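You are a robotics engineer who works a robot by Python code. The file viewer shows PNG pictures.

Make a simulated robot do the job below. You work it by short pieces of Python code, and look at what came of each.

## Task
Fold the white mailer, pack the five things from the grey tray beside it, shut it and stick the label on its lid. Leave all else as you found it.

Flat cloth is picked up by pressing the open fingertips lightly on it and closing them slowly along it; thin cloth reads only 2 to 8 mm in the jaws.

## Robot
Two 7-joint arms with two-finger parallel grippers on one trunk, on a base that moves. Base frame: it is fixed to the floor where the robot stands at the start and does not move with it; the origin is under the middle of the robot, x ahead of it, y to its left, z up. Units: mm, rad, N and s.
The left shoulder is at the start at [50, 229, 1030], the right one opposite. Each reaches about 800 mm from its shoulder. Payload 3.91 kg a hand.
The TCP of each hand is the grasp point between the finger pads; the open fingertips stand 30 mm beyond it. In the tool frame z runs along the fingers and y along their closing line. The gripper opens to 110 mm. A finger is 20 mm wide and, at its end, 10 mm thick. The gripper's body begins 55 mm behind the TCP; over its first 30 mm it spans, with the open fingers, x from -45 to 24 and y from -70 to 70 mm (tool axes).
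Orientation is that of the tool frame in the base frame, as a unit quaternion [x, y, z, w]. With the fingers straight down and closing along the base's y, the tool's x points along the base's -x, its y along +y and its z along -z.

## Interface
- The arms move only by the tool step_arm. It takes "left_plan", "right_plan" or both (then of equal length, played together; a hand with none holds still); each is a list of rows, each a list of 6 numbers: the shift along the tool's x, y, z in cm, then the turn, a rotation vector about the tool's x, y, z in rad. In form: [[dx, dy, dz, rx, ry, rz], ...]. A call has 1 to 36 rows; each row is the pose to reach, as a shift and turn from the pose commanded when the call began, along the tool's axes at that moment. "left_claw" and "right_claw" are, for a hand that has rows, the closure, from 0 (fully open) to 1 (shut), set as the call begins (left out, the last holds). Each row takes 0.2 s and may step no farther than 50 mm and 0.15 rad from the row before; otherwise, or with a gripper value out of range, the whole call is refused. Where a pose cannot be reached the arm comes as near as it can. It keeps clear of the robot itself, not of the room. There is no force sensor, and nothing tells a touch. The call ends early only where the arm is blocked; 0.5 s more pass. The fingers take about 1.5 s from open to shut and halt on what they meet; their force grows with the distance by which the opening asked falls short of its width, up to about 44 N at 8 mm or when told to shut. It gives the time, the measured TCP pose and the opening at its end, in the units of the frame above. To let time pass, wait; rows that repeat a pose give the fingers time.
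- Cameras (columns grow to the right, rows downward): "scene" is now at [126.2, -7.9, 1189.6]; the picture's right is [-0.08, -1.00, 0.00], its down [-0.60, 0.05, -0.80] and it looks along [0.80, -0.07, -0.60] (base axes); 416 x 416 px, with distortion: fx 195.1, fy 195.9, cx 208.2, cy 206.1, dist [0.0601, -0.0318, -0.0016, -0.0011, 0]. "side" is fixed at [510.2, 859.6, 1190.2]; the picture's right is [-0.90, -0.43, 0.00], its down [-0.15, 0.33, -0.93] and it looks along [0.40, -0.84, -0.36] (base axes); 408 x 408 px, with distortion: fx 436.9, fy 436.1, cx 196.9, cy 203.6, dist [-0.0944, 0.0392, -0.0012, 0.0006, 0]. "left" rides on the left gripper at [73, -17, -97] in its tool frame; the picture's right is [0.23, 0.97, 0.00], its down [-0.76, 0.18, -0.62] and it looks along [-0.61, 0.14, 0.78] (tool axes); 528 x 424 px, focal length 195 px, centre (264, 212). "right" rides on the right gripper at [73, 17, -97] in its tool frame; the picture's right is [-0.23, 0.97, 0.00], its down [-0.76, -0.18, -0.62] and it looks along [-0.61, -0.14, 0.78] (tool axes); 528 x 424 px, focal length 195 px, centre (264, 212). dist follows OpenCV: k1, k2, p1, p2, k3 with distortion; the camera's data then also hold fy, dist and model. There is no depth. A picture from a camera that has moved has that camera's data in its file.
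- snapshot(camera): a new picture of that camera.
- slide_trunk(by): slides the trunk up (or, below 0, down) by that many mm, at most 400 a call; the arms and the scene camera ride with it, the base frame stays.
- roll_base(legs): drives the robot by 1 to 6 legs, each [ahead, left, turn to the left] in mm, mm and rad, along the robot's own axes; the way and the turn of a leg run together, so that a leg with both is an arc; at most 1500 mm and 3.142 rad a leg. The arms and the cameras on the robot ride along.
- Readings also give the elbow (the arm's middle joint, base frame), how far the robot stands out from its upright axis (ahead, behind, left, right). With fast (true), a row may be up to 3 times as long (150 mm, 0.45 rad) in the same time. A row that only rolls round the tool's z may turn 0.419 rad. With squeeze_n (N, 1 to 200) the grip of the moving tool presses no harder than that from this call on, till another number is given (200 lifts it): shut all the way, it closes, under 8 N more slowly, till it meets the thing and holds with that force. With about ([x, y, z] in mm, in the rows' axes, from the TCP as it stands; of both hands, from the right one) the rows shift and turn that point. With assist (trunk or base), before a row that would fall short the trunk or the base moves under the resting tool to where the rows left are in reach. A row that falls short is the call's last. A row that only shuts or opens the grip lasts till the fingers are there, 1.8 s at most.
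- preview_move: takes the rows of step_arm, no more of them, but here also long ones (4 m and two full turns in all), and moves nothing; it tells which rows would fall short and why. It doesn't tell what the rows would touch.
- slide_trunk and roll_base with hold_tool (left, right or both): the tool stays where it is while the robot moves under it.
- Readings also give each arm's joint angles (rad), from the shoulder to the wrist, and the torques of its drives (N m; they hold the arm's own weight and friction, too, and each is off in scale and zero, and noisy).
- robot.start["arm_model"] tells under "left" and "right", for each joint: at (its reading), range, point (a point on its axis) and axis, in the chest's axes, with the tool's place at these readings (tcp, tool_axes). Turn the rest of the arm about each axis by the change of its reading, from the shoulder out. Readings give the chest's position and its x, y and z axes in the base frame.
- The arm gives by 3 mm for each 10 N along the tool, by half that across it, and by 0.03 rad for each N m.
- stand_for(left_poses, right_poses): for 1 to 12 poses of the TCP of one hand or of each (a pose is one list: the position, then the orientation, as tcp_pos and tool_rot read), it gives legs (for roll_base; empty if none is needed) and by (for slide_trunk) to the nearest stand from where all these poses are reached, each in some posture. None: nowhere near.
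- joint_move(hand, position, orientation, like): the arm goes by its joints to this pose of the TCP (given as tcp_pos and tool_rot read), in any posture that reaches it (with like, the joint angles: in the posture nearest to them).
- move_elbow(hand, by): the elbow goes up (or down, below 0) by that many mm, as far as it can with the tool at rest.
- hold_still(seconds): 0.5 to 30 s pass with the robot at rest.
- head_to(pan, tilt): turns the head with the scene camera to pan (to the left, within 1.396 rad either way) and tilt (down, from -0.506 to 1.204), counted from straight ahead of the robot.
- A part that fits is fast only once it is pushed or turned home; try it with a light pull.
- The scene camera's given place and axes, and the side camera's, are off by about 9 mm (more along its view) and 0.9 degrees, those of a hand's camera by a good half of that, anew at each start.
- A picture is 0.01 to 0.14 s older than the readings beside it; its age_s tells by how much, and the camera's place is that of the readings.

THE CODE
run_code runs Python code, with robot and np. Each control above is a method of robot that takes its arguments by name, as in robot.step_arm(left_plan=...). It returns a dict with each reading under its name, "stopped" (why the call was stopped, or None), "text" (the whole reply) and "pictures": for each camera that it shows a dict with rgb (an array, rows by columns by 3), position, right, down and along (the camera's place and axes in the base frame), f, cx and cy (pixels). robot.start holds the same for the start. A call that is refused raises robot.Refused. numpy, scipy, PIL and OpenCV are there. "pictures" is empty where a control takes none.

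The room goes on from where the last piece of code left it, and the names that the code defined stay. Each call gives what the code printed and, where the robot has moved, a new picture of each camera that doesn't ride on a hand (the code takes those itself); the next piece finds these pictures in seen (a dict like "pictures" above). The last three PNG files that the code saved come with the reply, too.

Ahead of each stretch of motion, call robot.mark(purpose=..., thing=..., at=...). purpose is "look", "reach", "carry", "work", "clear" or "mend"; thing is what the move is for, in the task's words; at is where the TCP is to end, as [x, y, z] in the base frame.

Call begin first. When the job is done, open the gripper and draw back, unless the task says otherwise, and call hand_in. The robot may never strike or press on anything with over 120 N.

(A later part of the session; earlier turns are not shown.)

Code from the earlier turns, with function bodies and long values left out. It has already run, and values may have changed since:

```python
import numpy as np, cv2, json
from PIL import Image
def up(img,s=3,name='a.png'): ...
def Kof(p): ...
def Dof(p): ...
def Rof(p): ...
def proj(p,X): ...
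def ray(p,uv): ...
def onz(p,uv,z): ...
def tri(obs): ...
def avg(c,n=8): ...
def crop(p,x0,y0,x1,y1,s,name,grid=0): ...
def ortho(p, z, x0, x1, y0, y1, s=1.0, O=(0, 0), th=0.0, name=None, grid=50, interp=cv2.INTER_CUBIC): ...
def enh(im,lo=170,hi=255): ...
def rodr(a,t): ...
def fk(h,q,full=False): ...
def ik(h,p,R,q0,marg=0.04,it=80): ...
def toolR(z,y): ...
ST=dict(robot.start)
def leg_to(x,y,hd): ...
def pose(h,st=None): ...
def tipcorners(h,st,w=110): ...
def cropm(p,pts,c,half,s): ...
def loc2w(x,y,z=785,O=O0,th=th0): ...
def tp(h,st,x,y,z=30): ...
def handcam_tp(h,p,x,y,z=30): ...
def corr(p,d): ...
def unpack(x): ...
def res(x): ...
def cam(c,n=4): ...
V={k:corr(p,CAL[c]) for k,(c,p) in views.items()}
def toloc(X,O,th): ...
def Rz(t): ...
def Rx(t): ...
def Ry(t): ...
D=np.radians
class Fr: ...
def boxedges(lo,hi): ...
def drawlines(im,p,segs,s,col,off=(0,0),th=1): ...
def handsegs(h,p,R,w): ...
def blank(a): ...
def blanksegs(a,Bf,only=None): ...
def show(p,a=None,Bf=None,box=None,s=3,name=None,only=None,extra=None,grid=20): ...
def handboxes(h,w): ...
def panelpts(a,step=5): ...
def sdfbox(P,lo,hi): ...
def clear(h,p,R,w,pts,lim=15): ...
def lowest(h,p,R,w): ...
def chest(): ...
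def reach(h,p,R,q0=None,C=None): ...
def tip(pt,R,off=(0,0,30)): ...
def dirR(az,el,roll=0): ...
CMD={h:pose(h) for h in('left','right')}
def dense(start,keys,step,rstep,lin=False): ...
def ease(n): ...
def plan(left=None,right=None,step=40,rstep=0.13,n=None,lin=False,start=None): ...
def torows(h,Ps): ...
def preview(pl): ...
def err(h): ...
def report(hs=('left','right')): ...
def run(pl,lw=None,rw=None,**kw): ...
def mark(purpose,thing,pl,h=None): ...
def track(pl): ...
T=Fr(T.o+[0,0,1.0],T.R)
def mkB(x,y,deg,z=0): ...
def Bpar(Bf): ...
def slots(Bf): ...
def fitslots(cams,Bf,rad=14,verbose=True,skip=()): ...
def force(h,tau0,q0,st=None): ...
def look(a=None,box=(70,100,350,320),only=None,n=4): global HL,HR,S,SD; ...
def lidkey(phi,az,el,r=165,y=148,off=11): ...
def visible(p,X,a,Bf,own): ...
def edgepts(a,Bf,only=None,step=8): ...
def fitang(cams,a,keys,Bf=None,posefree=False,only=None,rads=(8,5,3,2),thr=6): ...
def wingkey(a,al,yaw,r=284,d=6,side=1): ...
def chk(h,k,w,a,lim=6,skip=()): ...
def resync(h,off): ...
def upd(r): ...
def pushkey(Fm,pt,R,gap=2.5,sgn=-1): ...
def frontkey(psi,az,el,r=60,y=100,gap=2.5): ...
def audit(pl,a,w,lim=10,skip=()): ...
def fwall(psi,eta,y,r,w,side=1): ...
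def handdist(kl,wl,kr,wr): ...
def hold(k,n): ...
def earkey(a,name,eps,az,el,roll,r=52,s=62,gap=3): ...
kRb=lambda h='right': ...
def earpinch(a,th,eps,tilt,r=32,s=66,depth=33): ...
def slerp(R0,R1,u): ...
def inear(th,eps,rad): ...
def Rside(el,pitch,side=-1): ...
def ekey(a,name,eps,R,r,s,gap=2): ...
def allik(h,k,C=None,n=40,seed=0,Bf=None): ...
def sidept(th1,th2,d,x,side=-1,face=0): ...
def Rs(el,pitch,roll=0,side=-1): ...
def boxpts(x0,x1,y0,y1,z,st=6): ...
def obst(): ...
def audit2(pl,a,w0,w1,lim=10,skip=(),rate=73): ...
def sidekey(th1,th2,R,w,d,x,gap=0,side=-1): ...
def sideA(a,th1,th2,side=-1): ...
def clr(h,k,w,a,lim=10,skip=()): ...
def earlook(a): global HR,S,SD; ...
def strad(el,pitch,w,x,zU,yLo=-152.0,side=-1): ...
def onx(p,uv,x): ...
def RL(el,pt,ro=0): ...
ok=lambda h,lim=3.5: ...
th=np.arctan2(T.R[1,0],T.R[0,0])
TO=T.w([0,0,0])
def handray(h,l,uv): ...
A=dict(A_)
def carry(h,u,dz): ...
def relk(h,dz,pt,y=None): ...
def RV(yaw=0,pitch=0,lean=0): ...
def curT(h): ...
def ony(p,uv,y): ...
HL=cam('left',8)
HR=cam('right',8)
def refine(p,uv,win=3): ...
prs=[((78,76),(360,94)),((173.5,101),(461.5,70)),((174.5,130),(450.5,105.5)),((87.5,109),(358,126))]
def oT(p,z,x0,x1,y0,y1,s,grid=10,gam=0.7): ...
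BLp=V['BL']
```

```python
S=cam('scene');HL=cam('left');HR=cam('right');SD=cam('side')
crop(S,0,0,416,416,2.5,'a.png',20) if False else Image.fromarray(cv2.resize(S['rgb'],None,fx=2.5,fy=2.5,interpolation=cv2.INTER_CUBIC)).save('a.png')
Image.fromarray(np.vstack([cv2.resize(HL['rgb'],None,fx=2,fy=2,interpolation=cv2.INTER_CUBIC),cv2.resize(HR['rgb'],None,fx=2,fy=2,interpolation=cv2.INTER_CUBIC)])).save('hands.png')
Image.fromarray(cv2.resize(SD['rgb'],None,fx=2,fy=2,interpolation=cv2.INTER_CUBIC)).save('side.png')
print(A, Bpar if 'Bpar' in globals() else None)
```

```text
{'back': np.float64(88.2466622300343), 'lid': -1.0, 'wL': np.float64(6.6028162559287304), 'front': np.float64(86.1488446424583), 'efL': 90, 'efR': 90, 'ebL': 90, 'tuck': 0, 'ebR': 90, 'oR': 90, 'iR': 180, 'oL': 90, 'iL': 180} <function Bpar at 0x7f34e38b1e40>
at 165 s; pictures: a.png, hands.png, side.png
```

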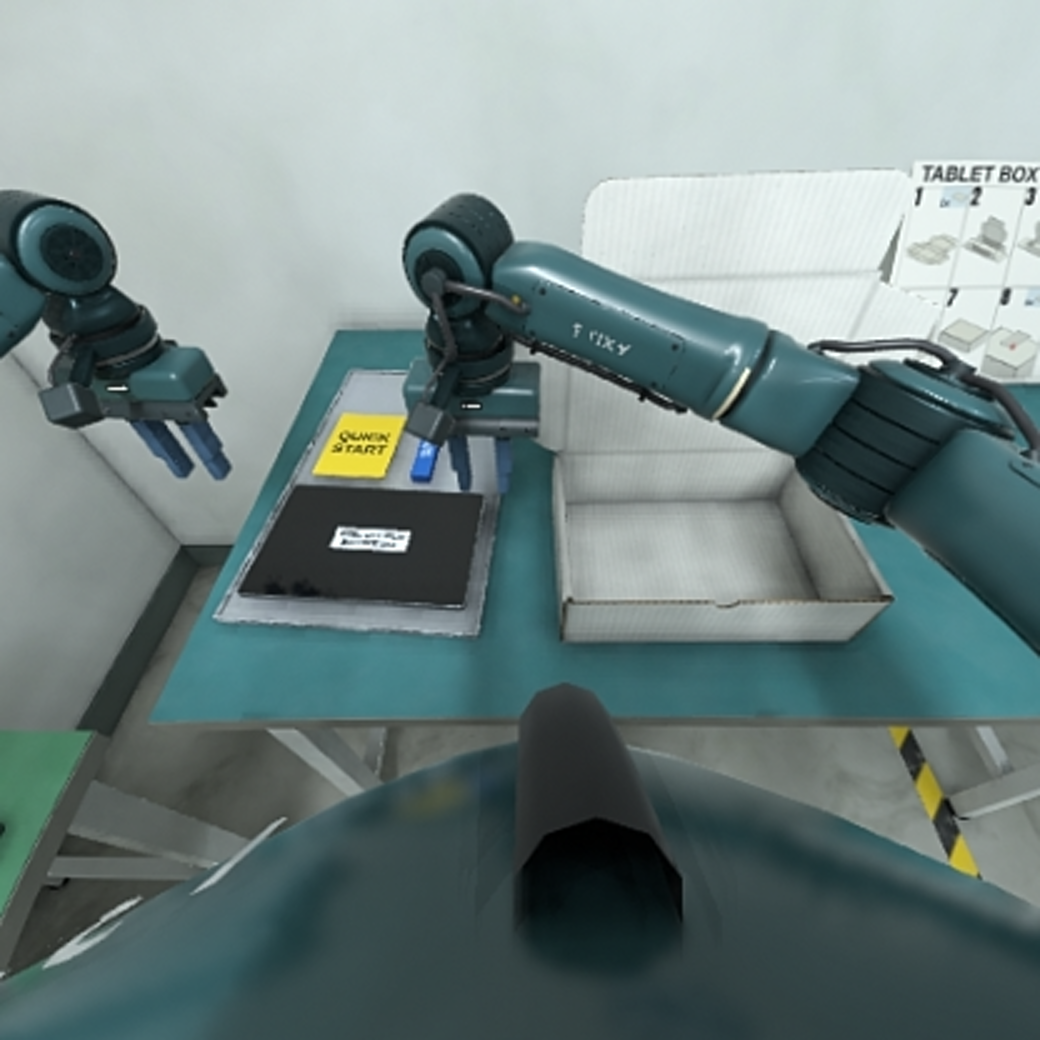

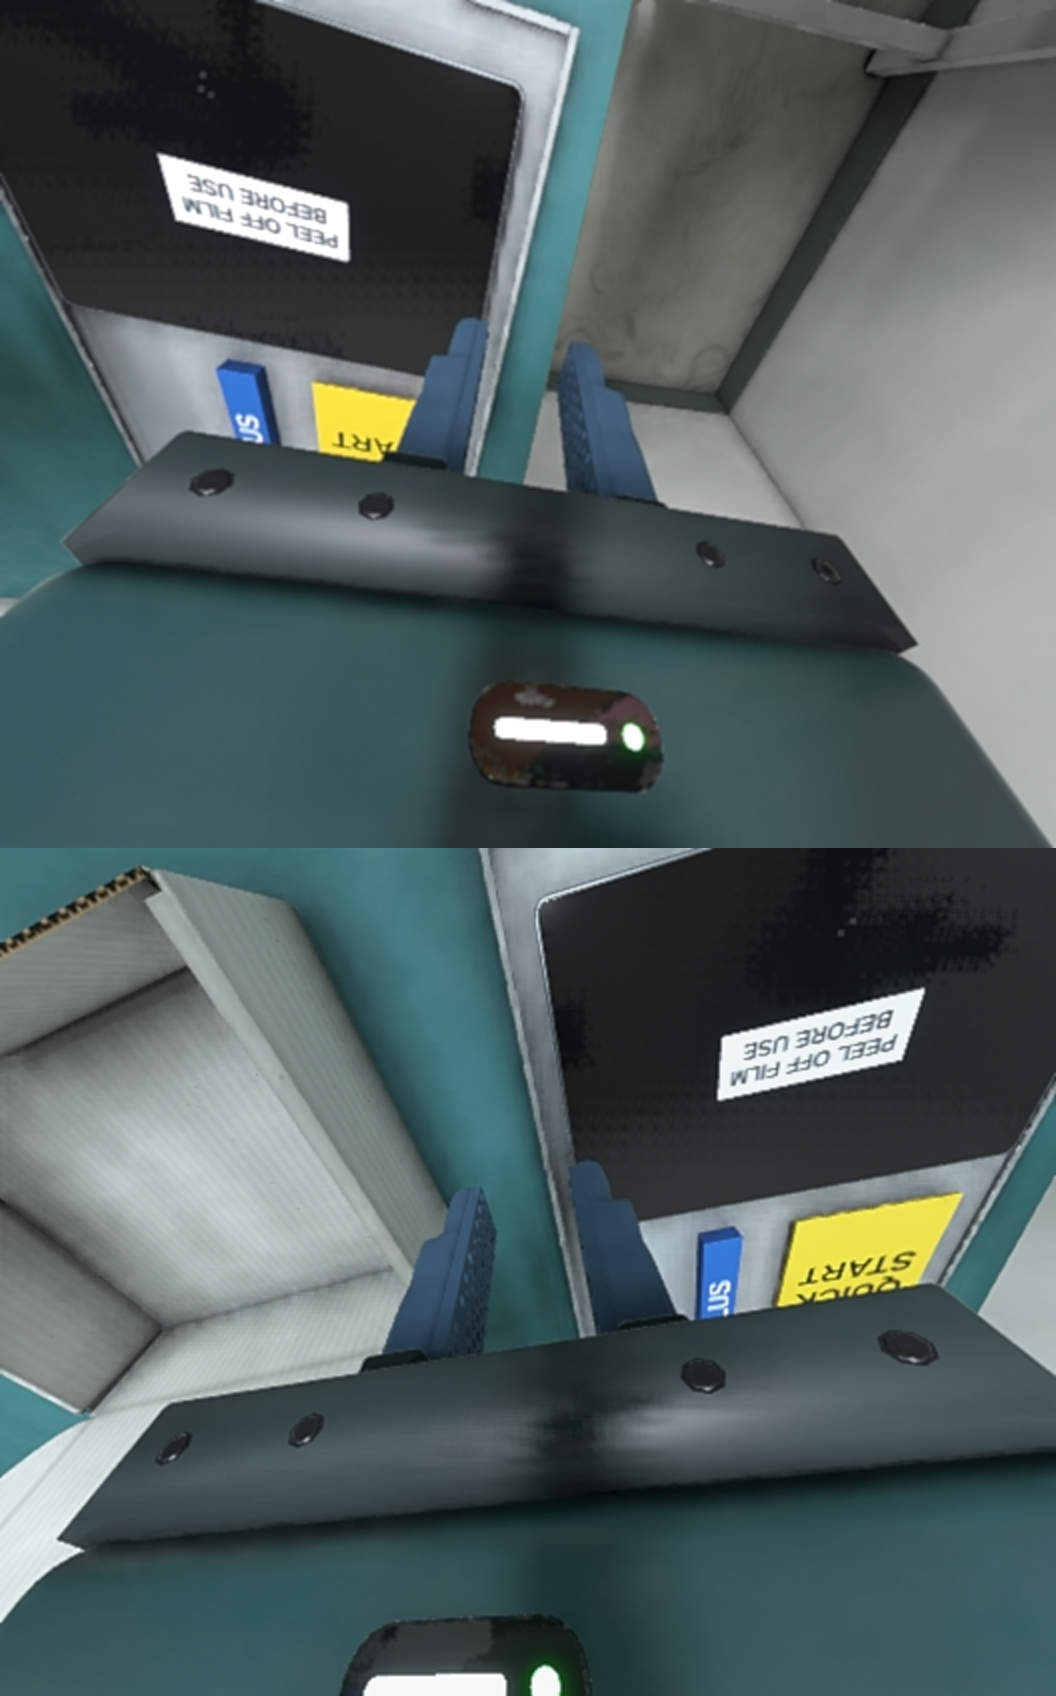

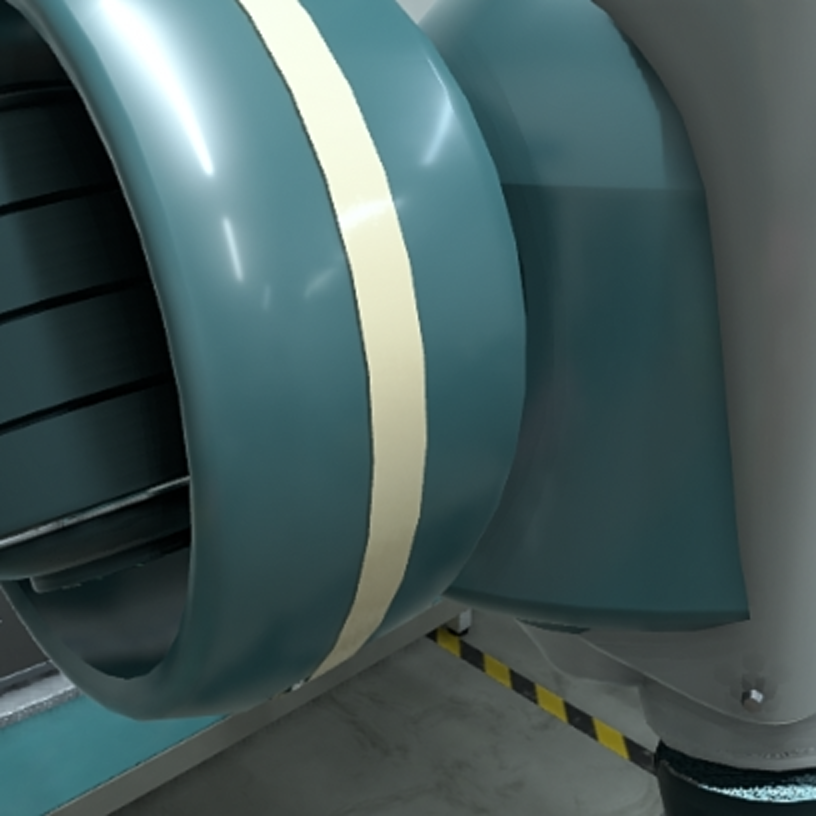

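```python
yaw=-4.5;C=np.array([45,522.2,0]);vv=Rz(D(yaw))@np.array([0,1,0.]);uu=Rz(D(yaw))@np.array([1,0,0.])
def kT(pt,R): 
    p,R=tip(pt,R);return T.w(p),T.R@R
print(np.allclose(kT(curT('left'),RV(-4.3,0))[0],CMD['left'][0],atol=1), np.round(kT(curT('left'),RV(-4.3,0))[1]-CMD['left'][1],3).max())
def clampkeys(C,yaw,half,z):
    v=Rz(D(yaw))@np.array([0,1,0.]);c=np.array([C[0],C[1],z])
    return kT(c+v*(half+24),RV(yaw,0)),kT(c-v*(half+24),RV(yaw,0))
l,r=clampkeys(C,yaw,126.25+3.5,27)
pl=plan([l],[r],step=35);preview(pl)
mark('reach','tablet',pl);run(pl)
HL=cam('left');HR=cam('right');S=cam('scene');V['HL4']=HL;V['HR4']=HR;V['S4']=S
a=oT(HL,15.4,-40,150,610,700,5);b=oT(HR,15.4,-60,130,350,440,5)
Image.fromarray(np.hstack([a,b])).save('a.png')
Image.fromarray(np.vstack([cv2.resize(HL['rgb'],None,fx=2,fy=2,interpolation=cv2.INTER_CUBIC),cv2.resize(HR['rgb'],None,fx=2,fy=2,interpolation=cv2.INTER_CUBIC)])).save('hands.png')
for h in('left','right'):
    p,R=pose(h);print(h,T.l(p+30*R[:,2]).round(1))
```

```text
True 0.009
preview 3 rows: every row is in reach
left tip(B) [ 36.7 524.5  27.6] err [-0.2  0.   0.6] [-0.001  0.004  0.003] w 28.3 q [ 0.93  0.9  -0.94  1.5   1.19 -1.64  0.38] elb [-240.  638.  235.]
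right tip(B) [ 11.8 218.4  25.9] err [-1.1  0.5 -1.1] [-0.     0.     0.003] w 28.5 q [ 1.2   0.07 -1.38  1.3  -1.97  1.63 -1.87] elb [-116.  -53.  241.]
left [ 56.7 675.5  27.6]
right [ 31.8 369.4  25.9]
at 167 s; pictures: scene, side, a.png, hands.png
```

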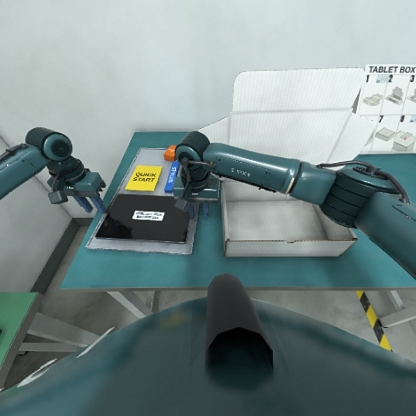

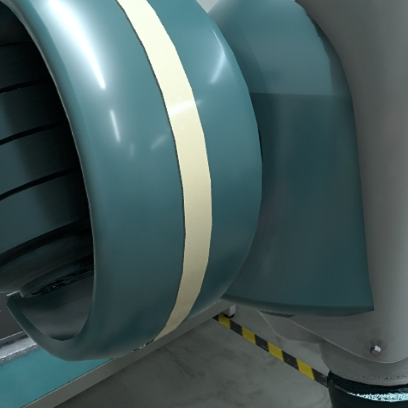

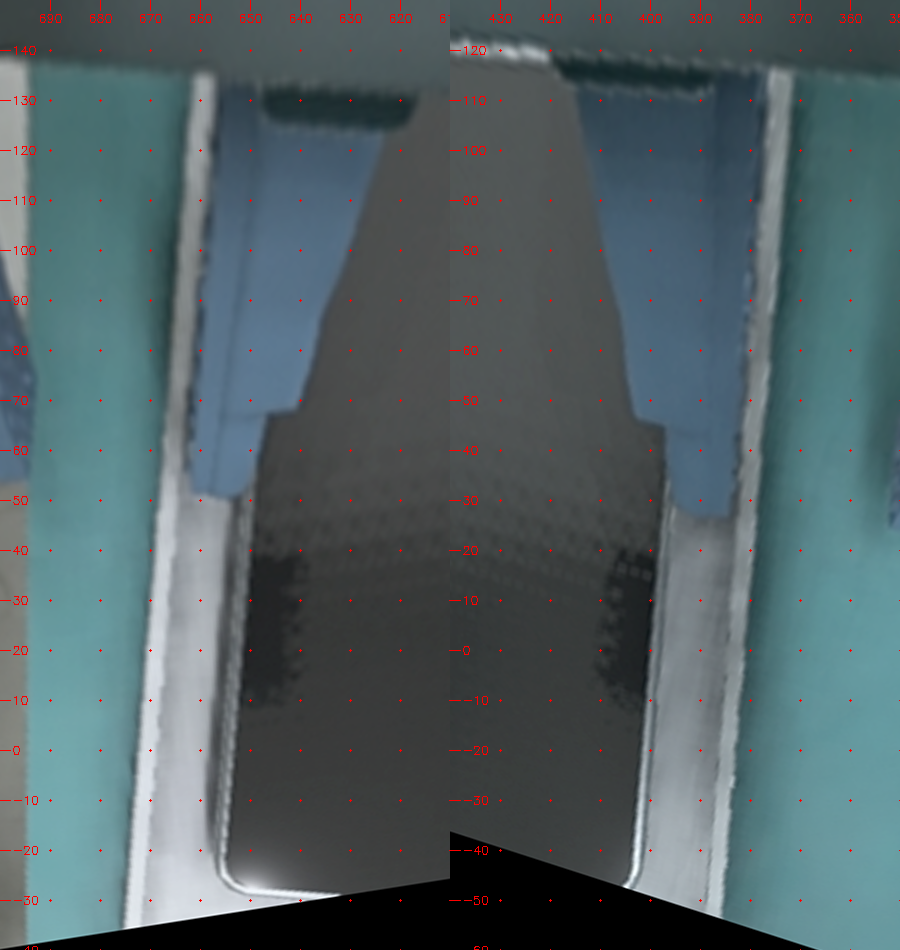

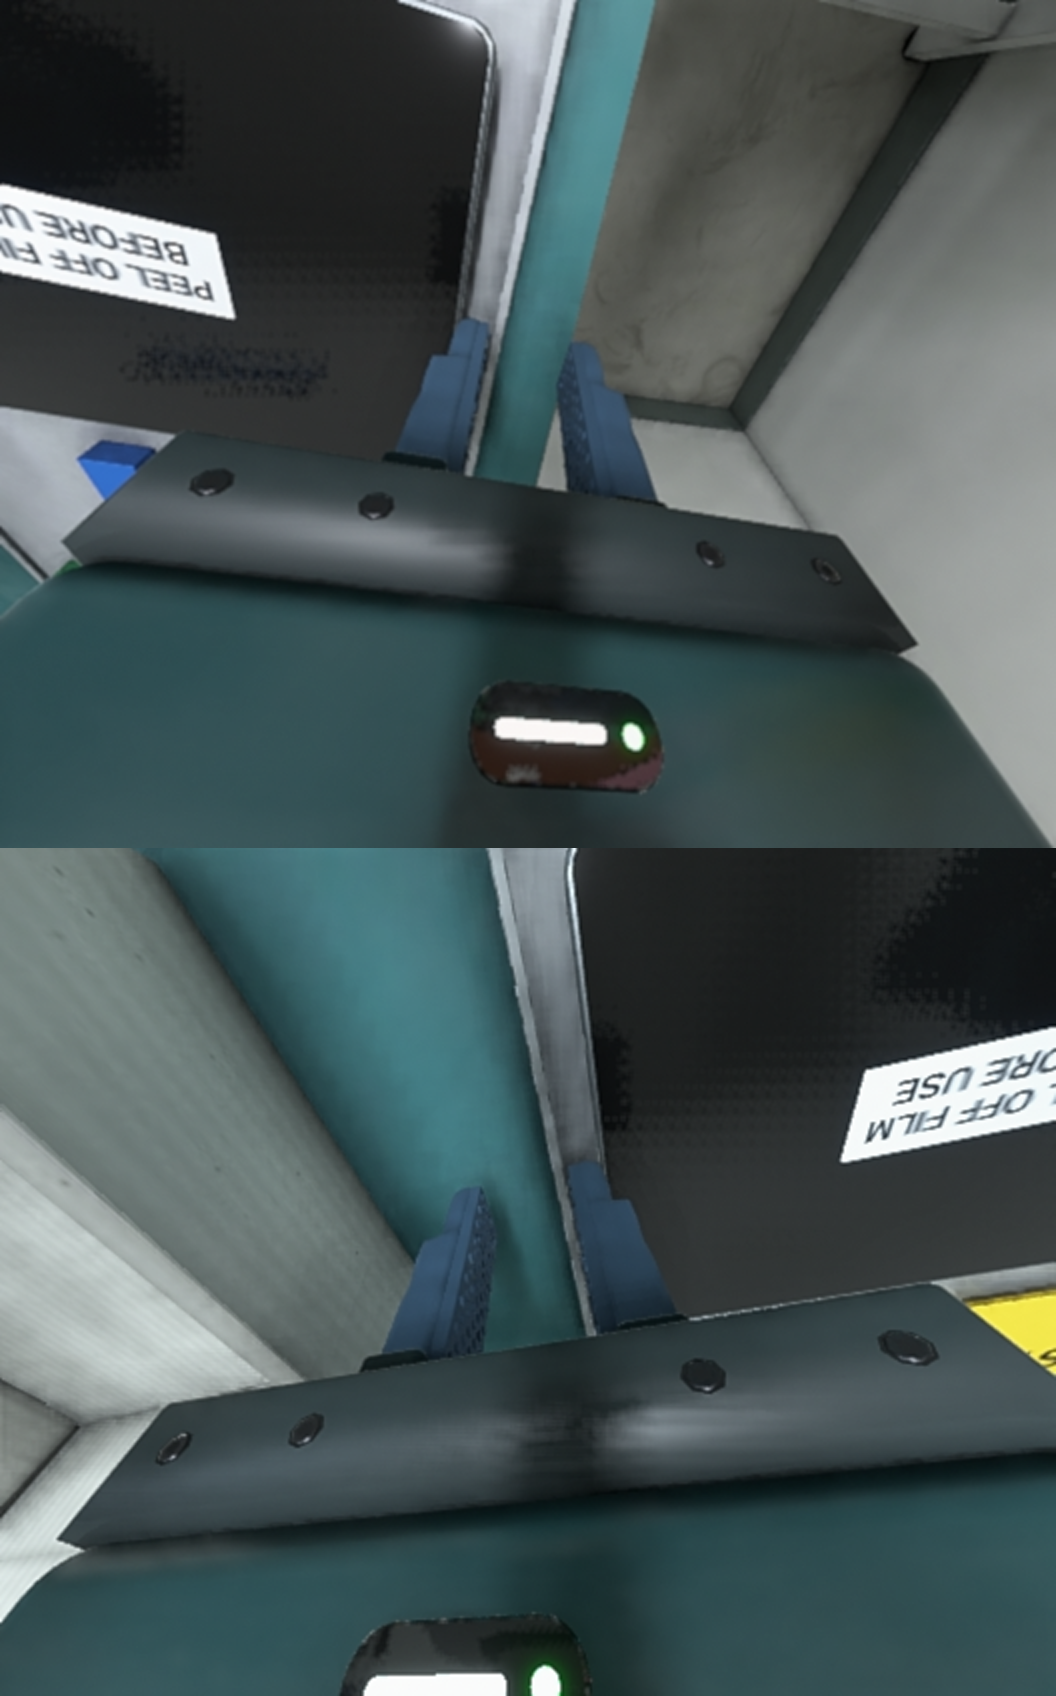

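```python
C=np.array([45.3,522.6,0])
l,r=clampkeys(C,yaw,126.25+4.3,6.2)
l=(l[0]+T.R@np.array([0,0,-0.4]),l[1]);r=(r[0]+T.R@np.array([0.6,-0.2,0.7]),r[1])
pl=plan([l],[r],step=11)
mark('reach','tablet',pl);run(pl)
tq0={h:np.array(ST[[k for k in ST if k.startswith(h) and 'torque' in k][0]]) for h in('left','right')}
ok=all(abs(err(h)[0][2])<2.2 for h in('left','right'))
print(ok,tq0)
HL=cam('left');HR=cam('right');V['HL5']=HL;V['HR5']=HR
a=oT(HL,15.4,-40,150,610,700,5);b=oT(HR,15.4,-60,130,350,440,5)
Image.fromarray(np.hstack([a,b])).save('a.png')
if ok:
    l=(l[0]-T.R@vv*8.8,l[1]);r=(r[0]+T.R@vv*8.8,r[1])
    pl=plan([l],[r],n=3)
    mark('reach','tablet',pl);run(pl)
    tq1={h:np.array(ST[[k for k in ST if k.startswith(h) and 'torque' in k][0]]) for h in('left','right')};print(tq1)
    HL=cam('left');HR=cam('right');V['HL6']=HL;V['HR6']=HR
    a=oT(HL,15.4,-40,150,610,700,5);b=oT(HR,15.4,-60,130,350,440,5)
    Image.fromarray(np.hstack([a,b])).save('b.png')
for h in('left','right'):
    p,R=pose(h);print(h,T.l(p+30*R[:,2]).round(1))
```

```text
left tip(B) [ 37.  526.7   5.4] err [-0.3  1.  -0.4] [-0.001  0.004  0.003] w 28.3 q [ 0.9   0.89 -0.95  1.47  1.17 -1.6   0.36] elb [-242.  637.  226.]
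right tip(B) [ 13.6 218.7   6.9] err [-0.2  1.5  0. ] [-0.004 -0.001  0.003] w 28.5 q [ 1.18  0.06 -1.4   1.27 -1.99  1.59 -1.89] elb [-121.  -54.  230.]
True {'left': array([10.11,  3.87,  8.54,  2.49, -0.07, -0.03,  0.09]), 'right': array([13.36, -2.03,  5.45,  1.92, -0.02, -0.06,  0.07])}
left tip(B) [ 36.  522.5   6.7] err [-0.7  5.3  0.9] [0.012 0.002 0.007] w 27.1 q [ 0.9   0.89 -0.96  1.48  1.15 -1.6   0.38] elb [-243.  637.  226.]
right tip(B) [ 14.8 222.    7.1] err [ 0.5 -3.8  0.2] [-0.013  0.004  0.001] w 26.8 q [ 1.18  0.04 -1.4   1.24 -1.99  1.59 -1.89] elb [-120.  -45.  234.]
{'left': array([ 9.19, -1.74,  7.55,  5.65,  1.83,  0.61,  0.03]), 'right': array([13.46, -7.24,  6.19,  2.78,  0.62, -2.15, -0.01])}
left [ 56.  673.5   6.7]
right [ 34.8 373.    7.1]
at 169 s; pictures: scene, side, a.png, b.png
```

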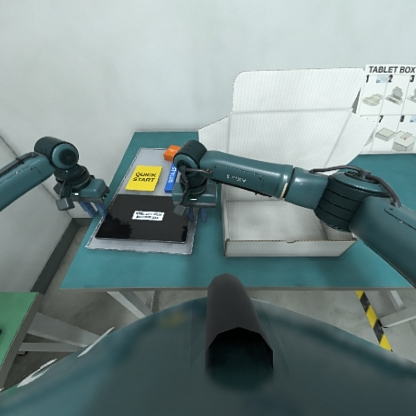

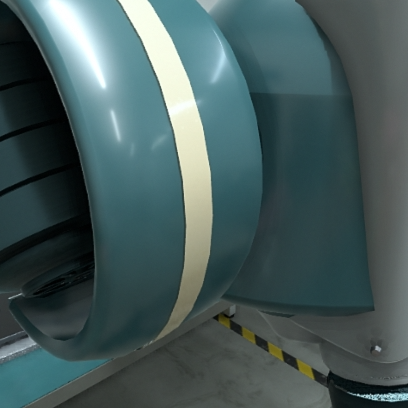

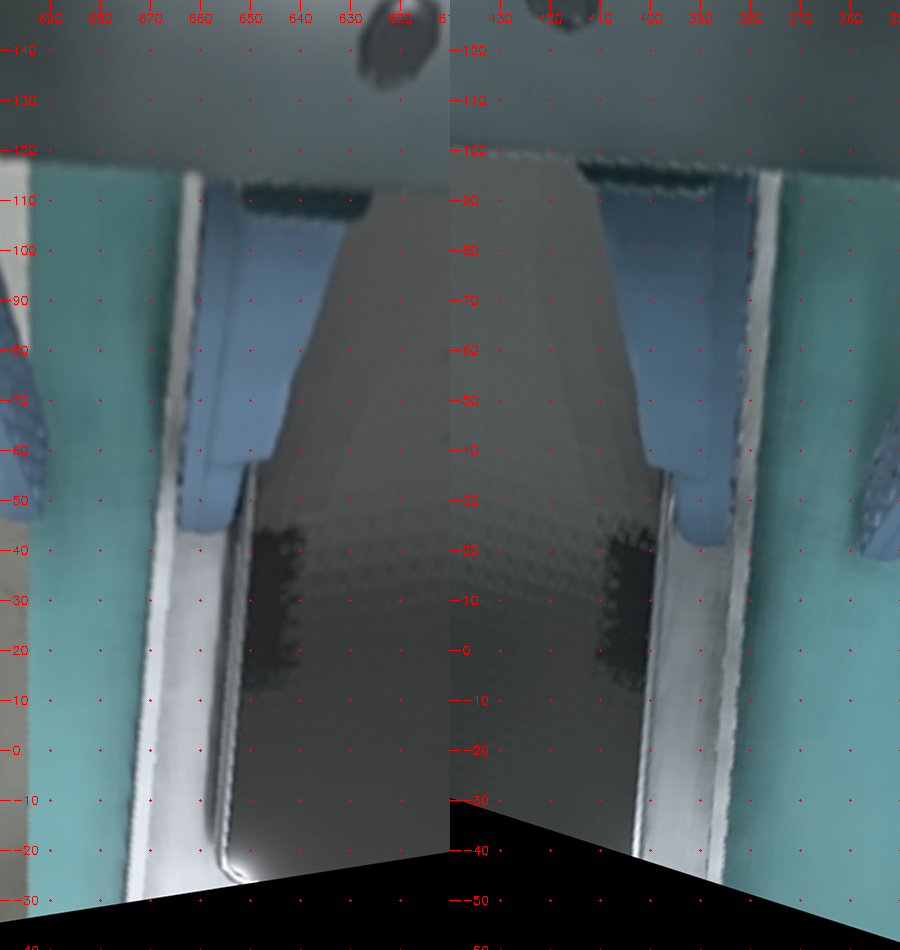

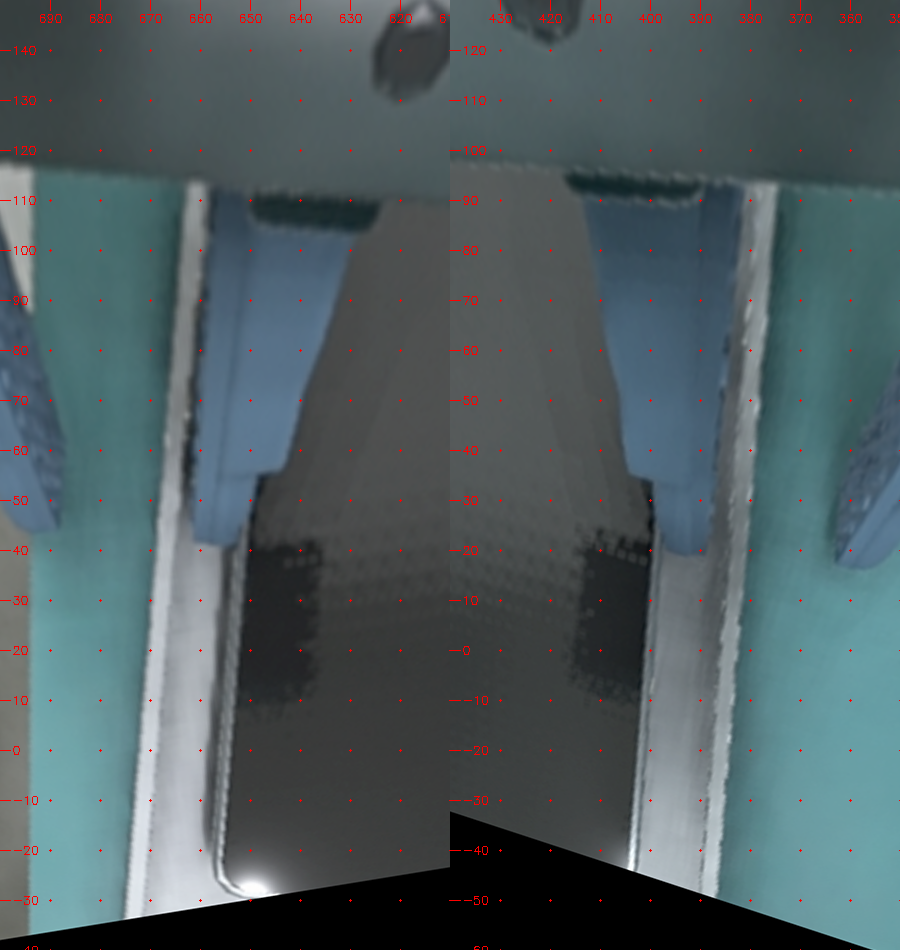

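```python
def off(k,d): return (k[0]+T.R@np.array(d,float),k[1])
l0,r0=CMD['left'],CMD['right']
l1,r1=off(l0,-vv*2.7),off(r0,vv*2.7)
pl={'left':[l1]+[off(l1,[0,0,z]) for z in(3,10,19,25)],'right':[r1]+[off(r1,[0,0,z]) for z in(3,10,19,25)]}
mark('carry','tablet',pl);run(pl)
def tq(h): return np.array(ST[[k for k in ST if k.startswith(h) and 'torque' in k][0]])
print(tq('left'),tq('right'))
HL=cam('left');HR=cam('right');S=cam('scene');V['HL7']=HL;V['HR7']=HR
a=oT(HL,15.4+24,-40,150,610,700,5);b=oT(HR,15.4+24,-60,130,350,440,5)
Image.fromarray(np.hstack([a,b])).save('b.png')
crop(S,60,130,240,270,6,'a.png')
for h in('left','right'):
    p,R=pose(h);print(h,T.l(p+30*R[:,2]).round(1))
```

```text
left tip(B) [ 35.6 522.9  30.4] err [-0.8  8.  -0.4] [0.022 0.003 0.007] w 26.8 q [ 0.94  0.9  -0.94  1.52  1.17 -1.66  0.4 ] elb [-240.  639.  235.]
right tip(B) [ 15.9 222.8  29.7] err [ 1.3 -5.3 -2.2] [-0.025  0.002 -0.003] w 26.4 q [ 1.22  0.04 -1.39  1.25 -1.96  1.64 -1.87] elb [-114.  -43.  242.]
[ 9.9  -3.43  8.87  6.98  2.51  1.5   0.05] [15.12 -9.68  8.58  4.04  1.11 -2.94 -0.01]
left [ 55.6 673.9  30.4]
right [ 35.9 373.8  29.7]
at 170 s; pictures: scene, side, b.png, a.png
```

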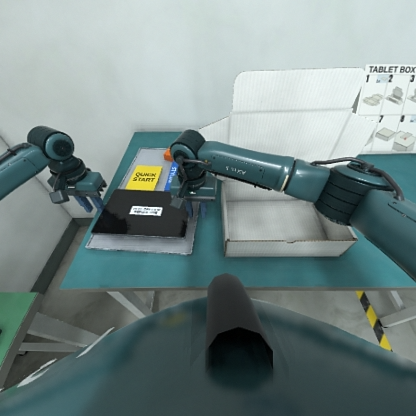

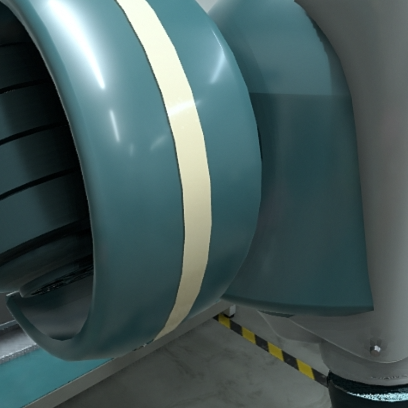

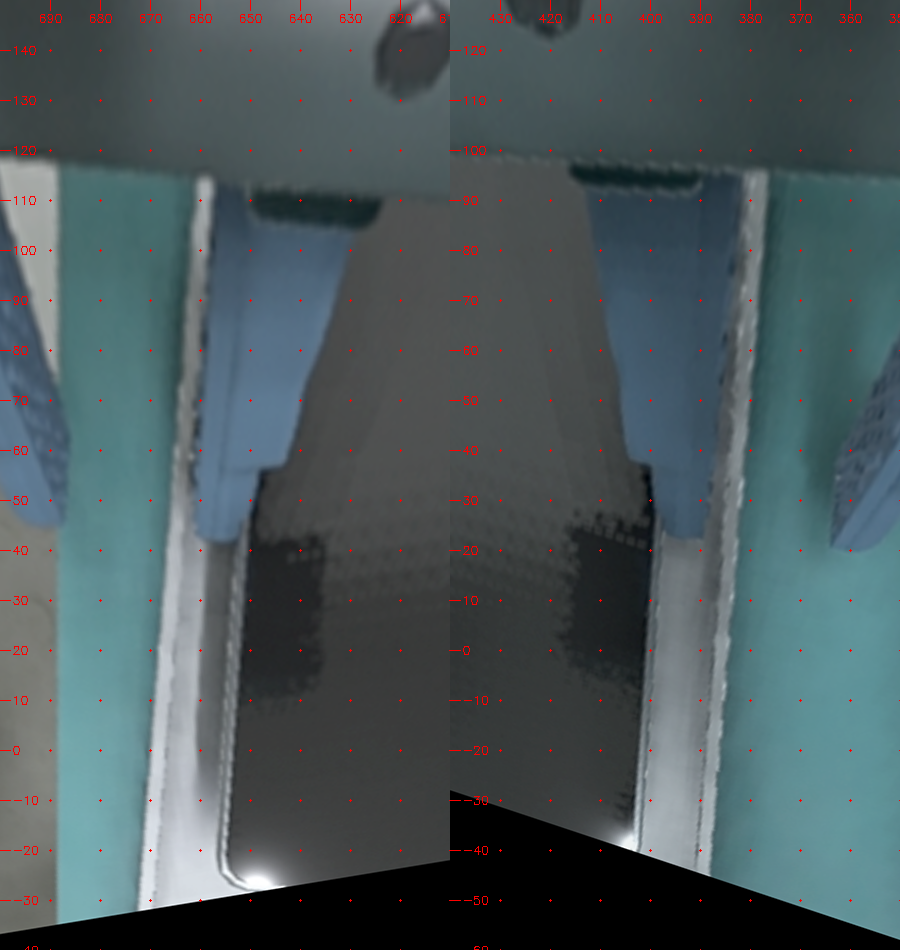

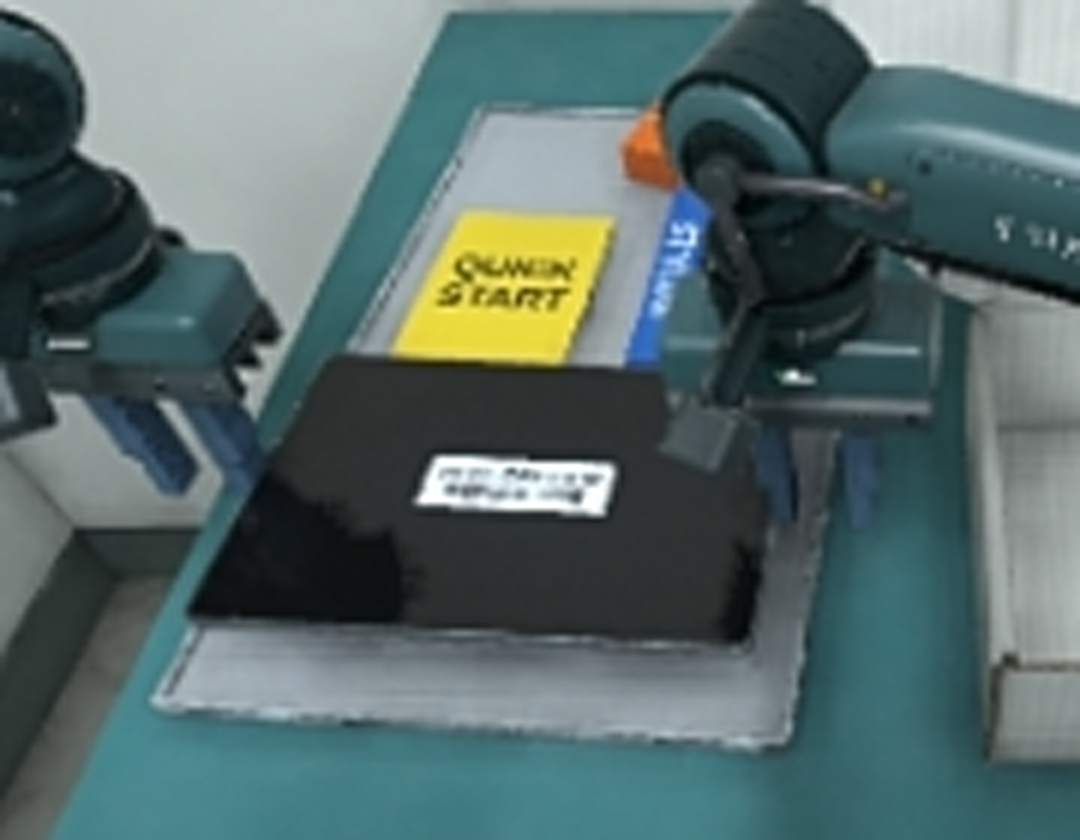

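```python
def pairplan(C0,keys,step=28):
    "rigid motion of both commanded poses; keys: (centre xyz in T, turn deg[,step])"
    C0=np.array(C0,float);st={'left':kT(C0,RV(0,0))}
    ks=[kT(np.array(k[0],float),RV(k[1],0))+tuple(k[2:]) for k in keys]
    v=plan(ks,None,step=step,start=st)['left'];p0,R0=st['left'];out={}
    for h in('left','right'):
        pr=R0.T@(CMD[h][0]-p0);Rr=R0.T@CMD[h][1];out[h]=[(p+R@pr,R@Rr) for p,R in v]
    return out
def mid(): return np.mean([T.l(pose(h)[0]+30*pose(h)[1][:,2]) for h in('left','right')],0)
C0=mid();print(C0)
pl=pairplan(C0,[((26,515,85),2),((10,470,115),3.7),((10,260,117),3.7),((19,165,110),3.7),((22,151,98),3.7)],step=30)
preview(pl);audit2(pl,A,27,27,lim=12)
for i in range(len(pl['left'])):
    a=T.l(pl['left'][i][0]+30*pl['left'][i][1][:,2]);b=T.l(pl['right'][i][0]+30*pl['right'][i][1][:,2]);print(a.round(),b.round())
```

```text
[ 45.742 523.834  30.062]
preview 16 rows: every row is in reach
[ 50. 665.  47.] [ 31. 379.  48.]
[ 38. 660.  74.] [ 23. 374.  76.]
[ 26. 650.  96.] [ 16. 364.  97.]
[ 14. 624. 113.] [  9. 338. 114.]
[ 12. 597. 116.] [  8. 311. 117.]
[ 12. 570. 117.] [  8. 283. 118.]
[ 12. 541. 117.] [  8. 254. 118.]
[ 12. 511. 117.] [  8. 224. 118.]
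[ 12. 480. 118.] [  8. 194. 119.]
[ 12. 450. 118.] [  8. 163. 119.]
[ 12. 419. 118.] [  8. 133. 119.]
[ 12. 390. 118.] [  8. 104. 119.]
[ 14. 359. 117.] [ 11.  73. 118.]
[ 17. 330. 114.] [ 14.  43. 115.]
[ 21. 304. 109.] [ 18.  17. 111.]
[ 24. 293.  99.] [ 20.   7. 100.]
at 170 s; pictures: scene, side
```

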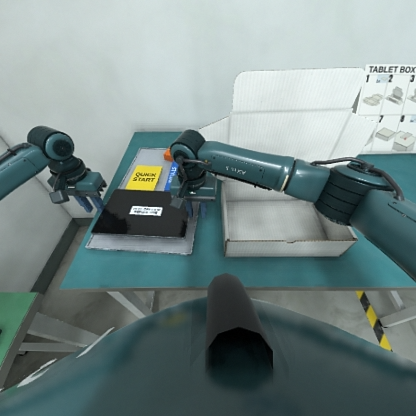

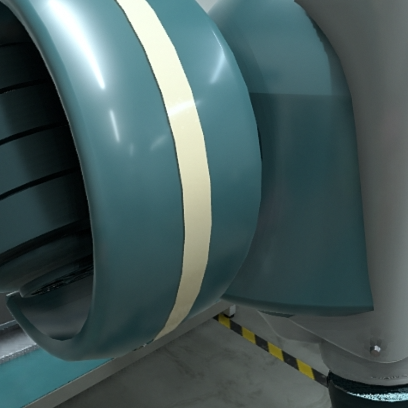

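```python
mark('carry','tablet',pl);run(pl)
print(tq('left'),tq('right'),mid())
HL=cam('left');HR=cam('right');S=cam('scene');V['HL8']=HL;V['HR8']=HR
zz=mid()[2]+9.3
a=np.hstack([oT(HL,zz,-80,110,250,340,5),oT(HR,zz,-80,110,-40,50,5)]);Image.fromarray(a).save('b.png')
a=np.hstack([oT(HL,83.5,-100,90,250,340,5),oT(HR,83.5,-100,90,-40,50,5)]);Image.fromarray(a).save('c.png')
crop(S,180,100,416,280,5,'a.png')
for h in('left','right'):
    p,R=pose(h);print(h,T.l(p+30*R[:,2]).round(1))
```

```text
left tip(B) [  4.  149.2  97.5] err [ 0.5  6.5 -1.2] [0.03  0.005 0.004] w 26.4 q [ 1.36  0.11 -1.39  1.4   1.34 -1.72  1.24] elb [-108.  420.  285.]
right tip(B) [   1.6 -152.8   98.4] err [ 1.3 -7.7 -1.4] [-0.022 -0.002 -0.007] w 26.3 q [ 1.23  1.07 -1.23  1.76 -1.74  1.66 -2.46] elb [-247. -315.  299.]
[12.07 -7.64 12.71  4.46  0.9   4.41  0.12] [10.81 -5.37  7.51  4.04  2.84 -2.32 -0.04] [ 22.826 149.193  97.964]
left [ 24.  300.2  97.5]
right [21.6 -1.8 98.4]
at 174 s; pictures: scene, side, b.png, c.png, a.png
```

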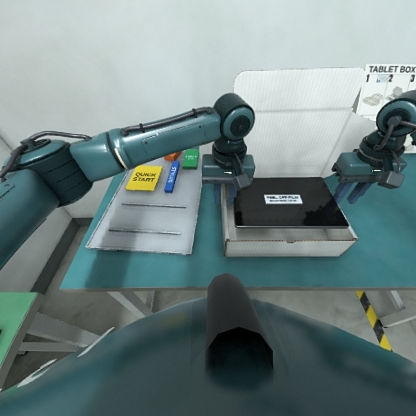

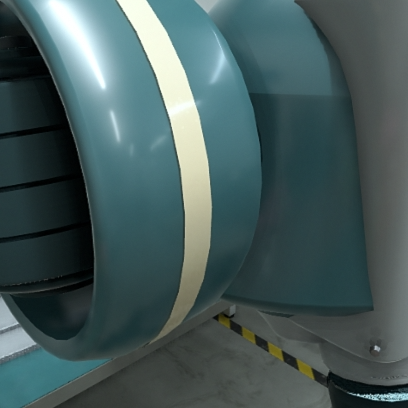

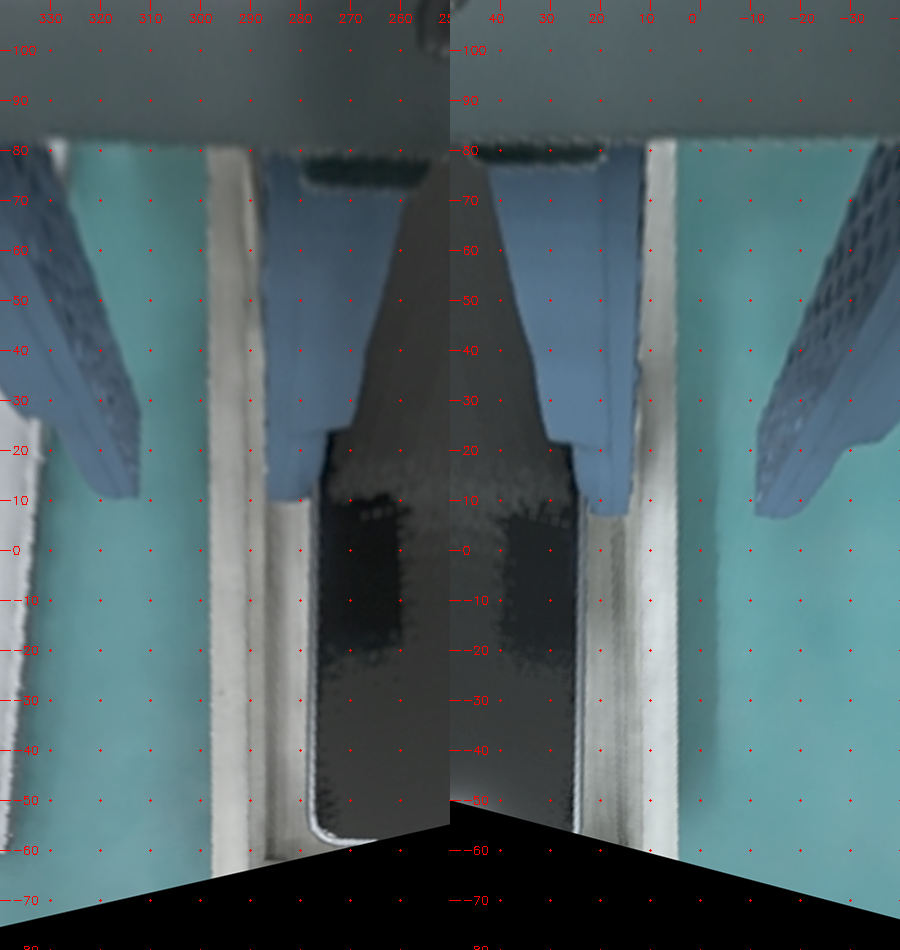

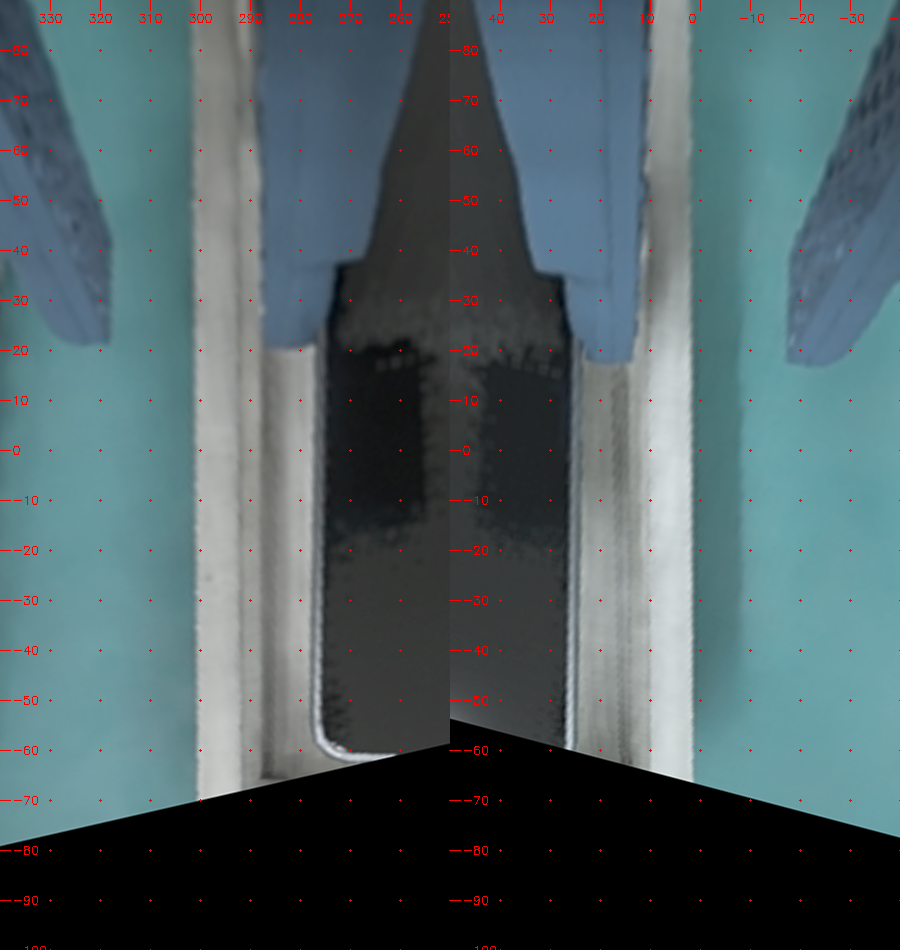

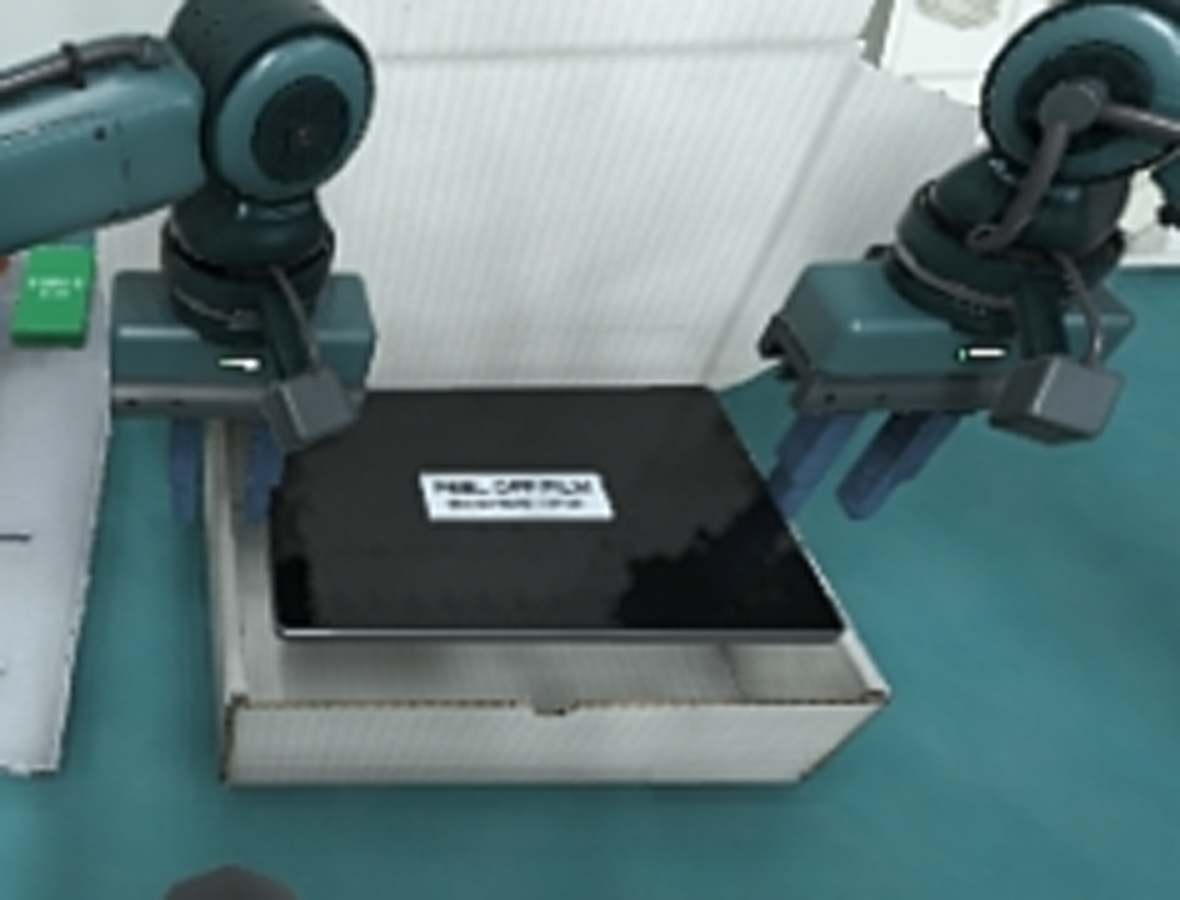

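```python
C0=mid()
pl=pairplan(C0,[((22.3,150.3,70),0,20),((22.3,150.4,14),0,22),((22.3,150.4,2.2),0,8)],step=22)
preview(pl)
mark('carry','tablet',pl);run(pl);print(mid(),tq('left'),tq('right'))
l,r=CMD['left'],CMD['right']
if abs(mid()[2]-2.2)<3:
    pl={'left':[off(l,[0,d,0]) for d in(4,7,9.5)],'right':[off(r,[0,-d,0]) for d in(4,7,9.5)]}
    mark('clear','tablet',pl);run(pl);print(mid(),tq('left'),tq('right'))
HL=cam('left');HR=cam('right');S=cam('scene');V['HL9']=HL;V['HR9']=HR;V['S9']=S
a=np.hstack([oT(HL,7.3,-80,110,250,340,5),oT(HR,7.3,-80,110,-40,50,5)]);Image.fromarray(a).save('b.png')
crop(S,60,100,416,280,3.5,'a.png')
```

```text
preview 7 rows: every row is in reach
left tip(B) [  4.2 150.5   3.5] err [1.1 6.9 0.5] [0.022 0.002 0.002] w 26.6 q [ 1.21  0.11 -1.48  1.33  1.21 -1.56  1.2 ] elb [-118.  420.  239.]
right tip(B) [  -0.8 -150.5    1.9] err [-0.5 -6.6 -2.2] [-0.02  -0.002 -0.005] w 26.7 q [ 1.07  1.03 -1.3   1.69 -1.86  1.45 -2.48] elb [-250. -309.  269.]
[ 21.692 151.009   2.71 ] [12.02 -7.33 11.94  4.66  0.76  3.36  0.07] [10.86 -3.38  7.24  4.66  2.26 -1.76 -0.01]
left tip(B) [  1.6 153.    4.8] err [-1.5  0.4  1.8] [ 0.002  0.    -0.004] w 28.4 q [ 1.21  0.13 -1.47  1.36  1.21 -1.55  1.2 ] elb [-121.  425.  237.]
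right tip(B) [   1.  -152.1    2.9] err [ 1.2  0.7 -1.2] [-0.002 -0.002  0.002] w 28.1 q [ 1.07  1.04 -1.29  1.68 -1.84  1.44 -2.5 ] elb [-252. -308.  267.]
[ 21.294 151.405   3.854] [10.93 -1.31  8.57  2.03 -0.07  0.    0.09] [ 9.74  4.33  6.18  0.53  0.1  -0.06 -0.03]
at 176 s; pictures: scene, side, b.png, a.png
```

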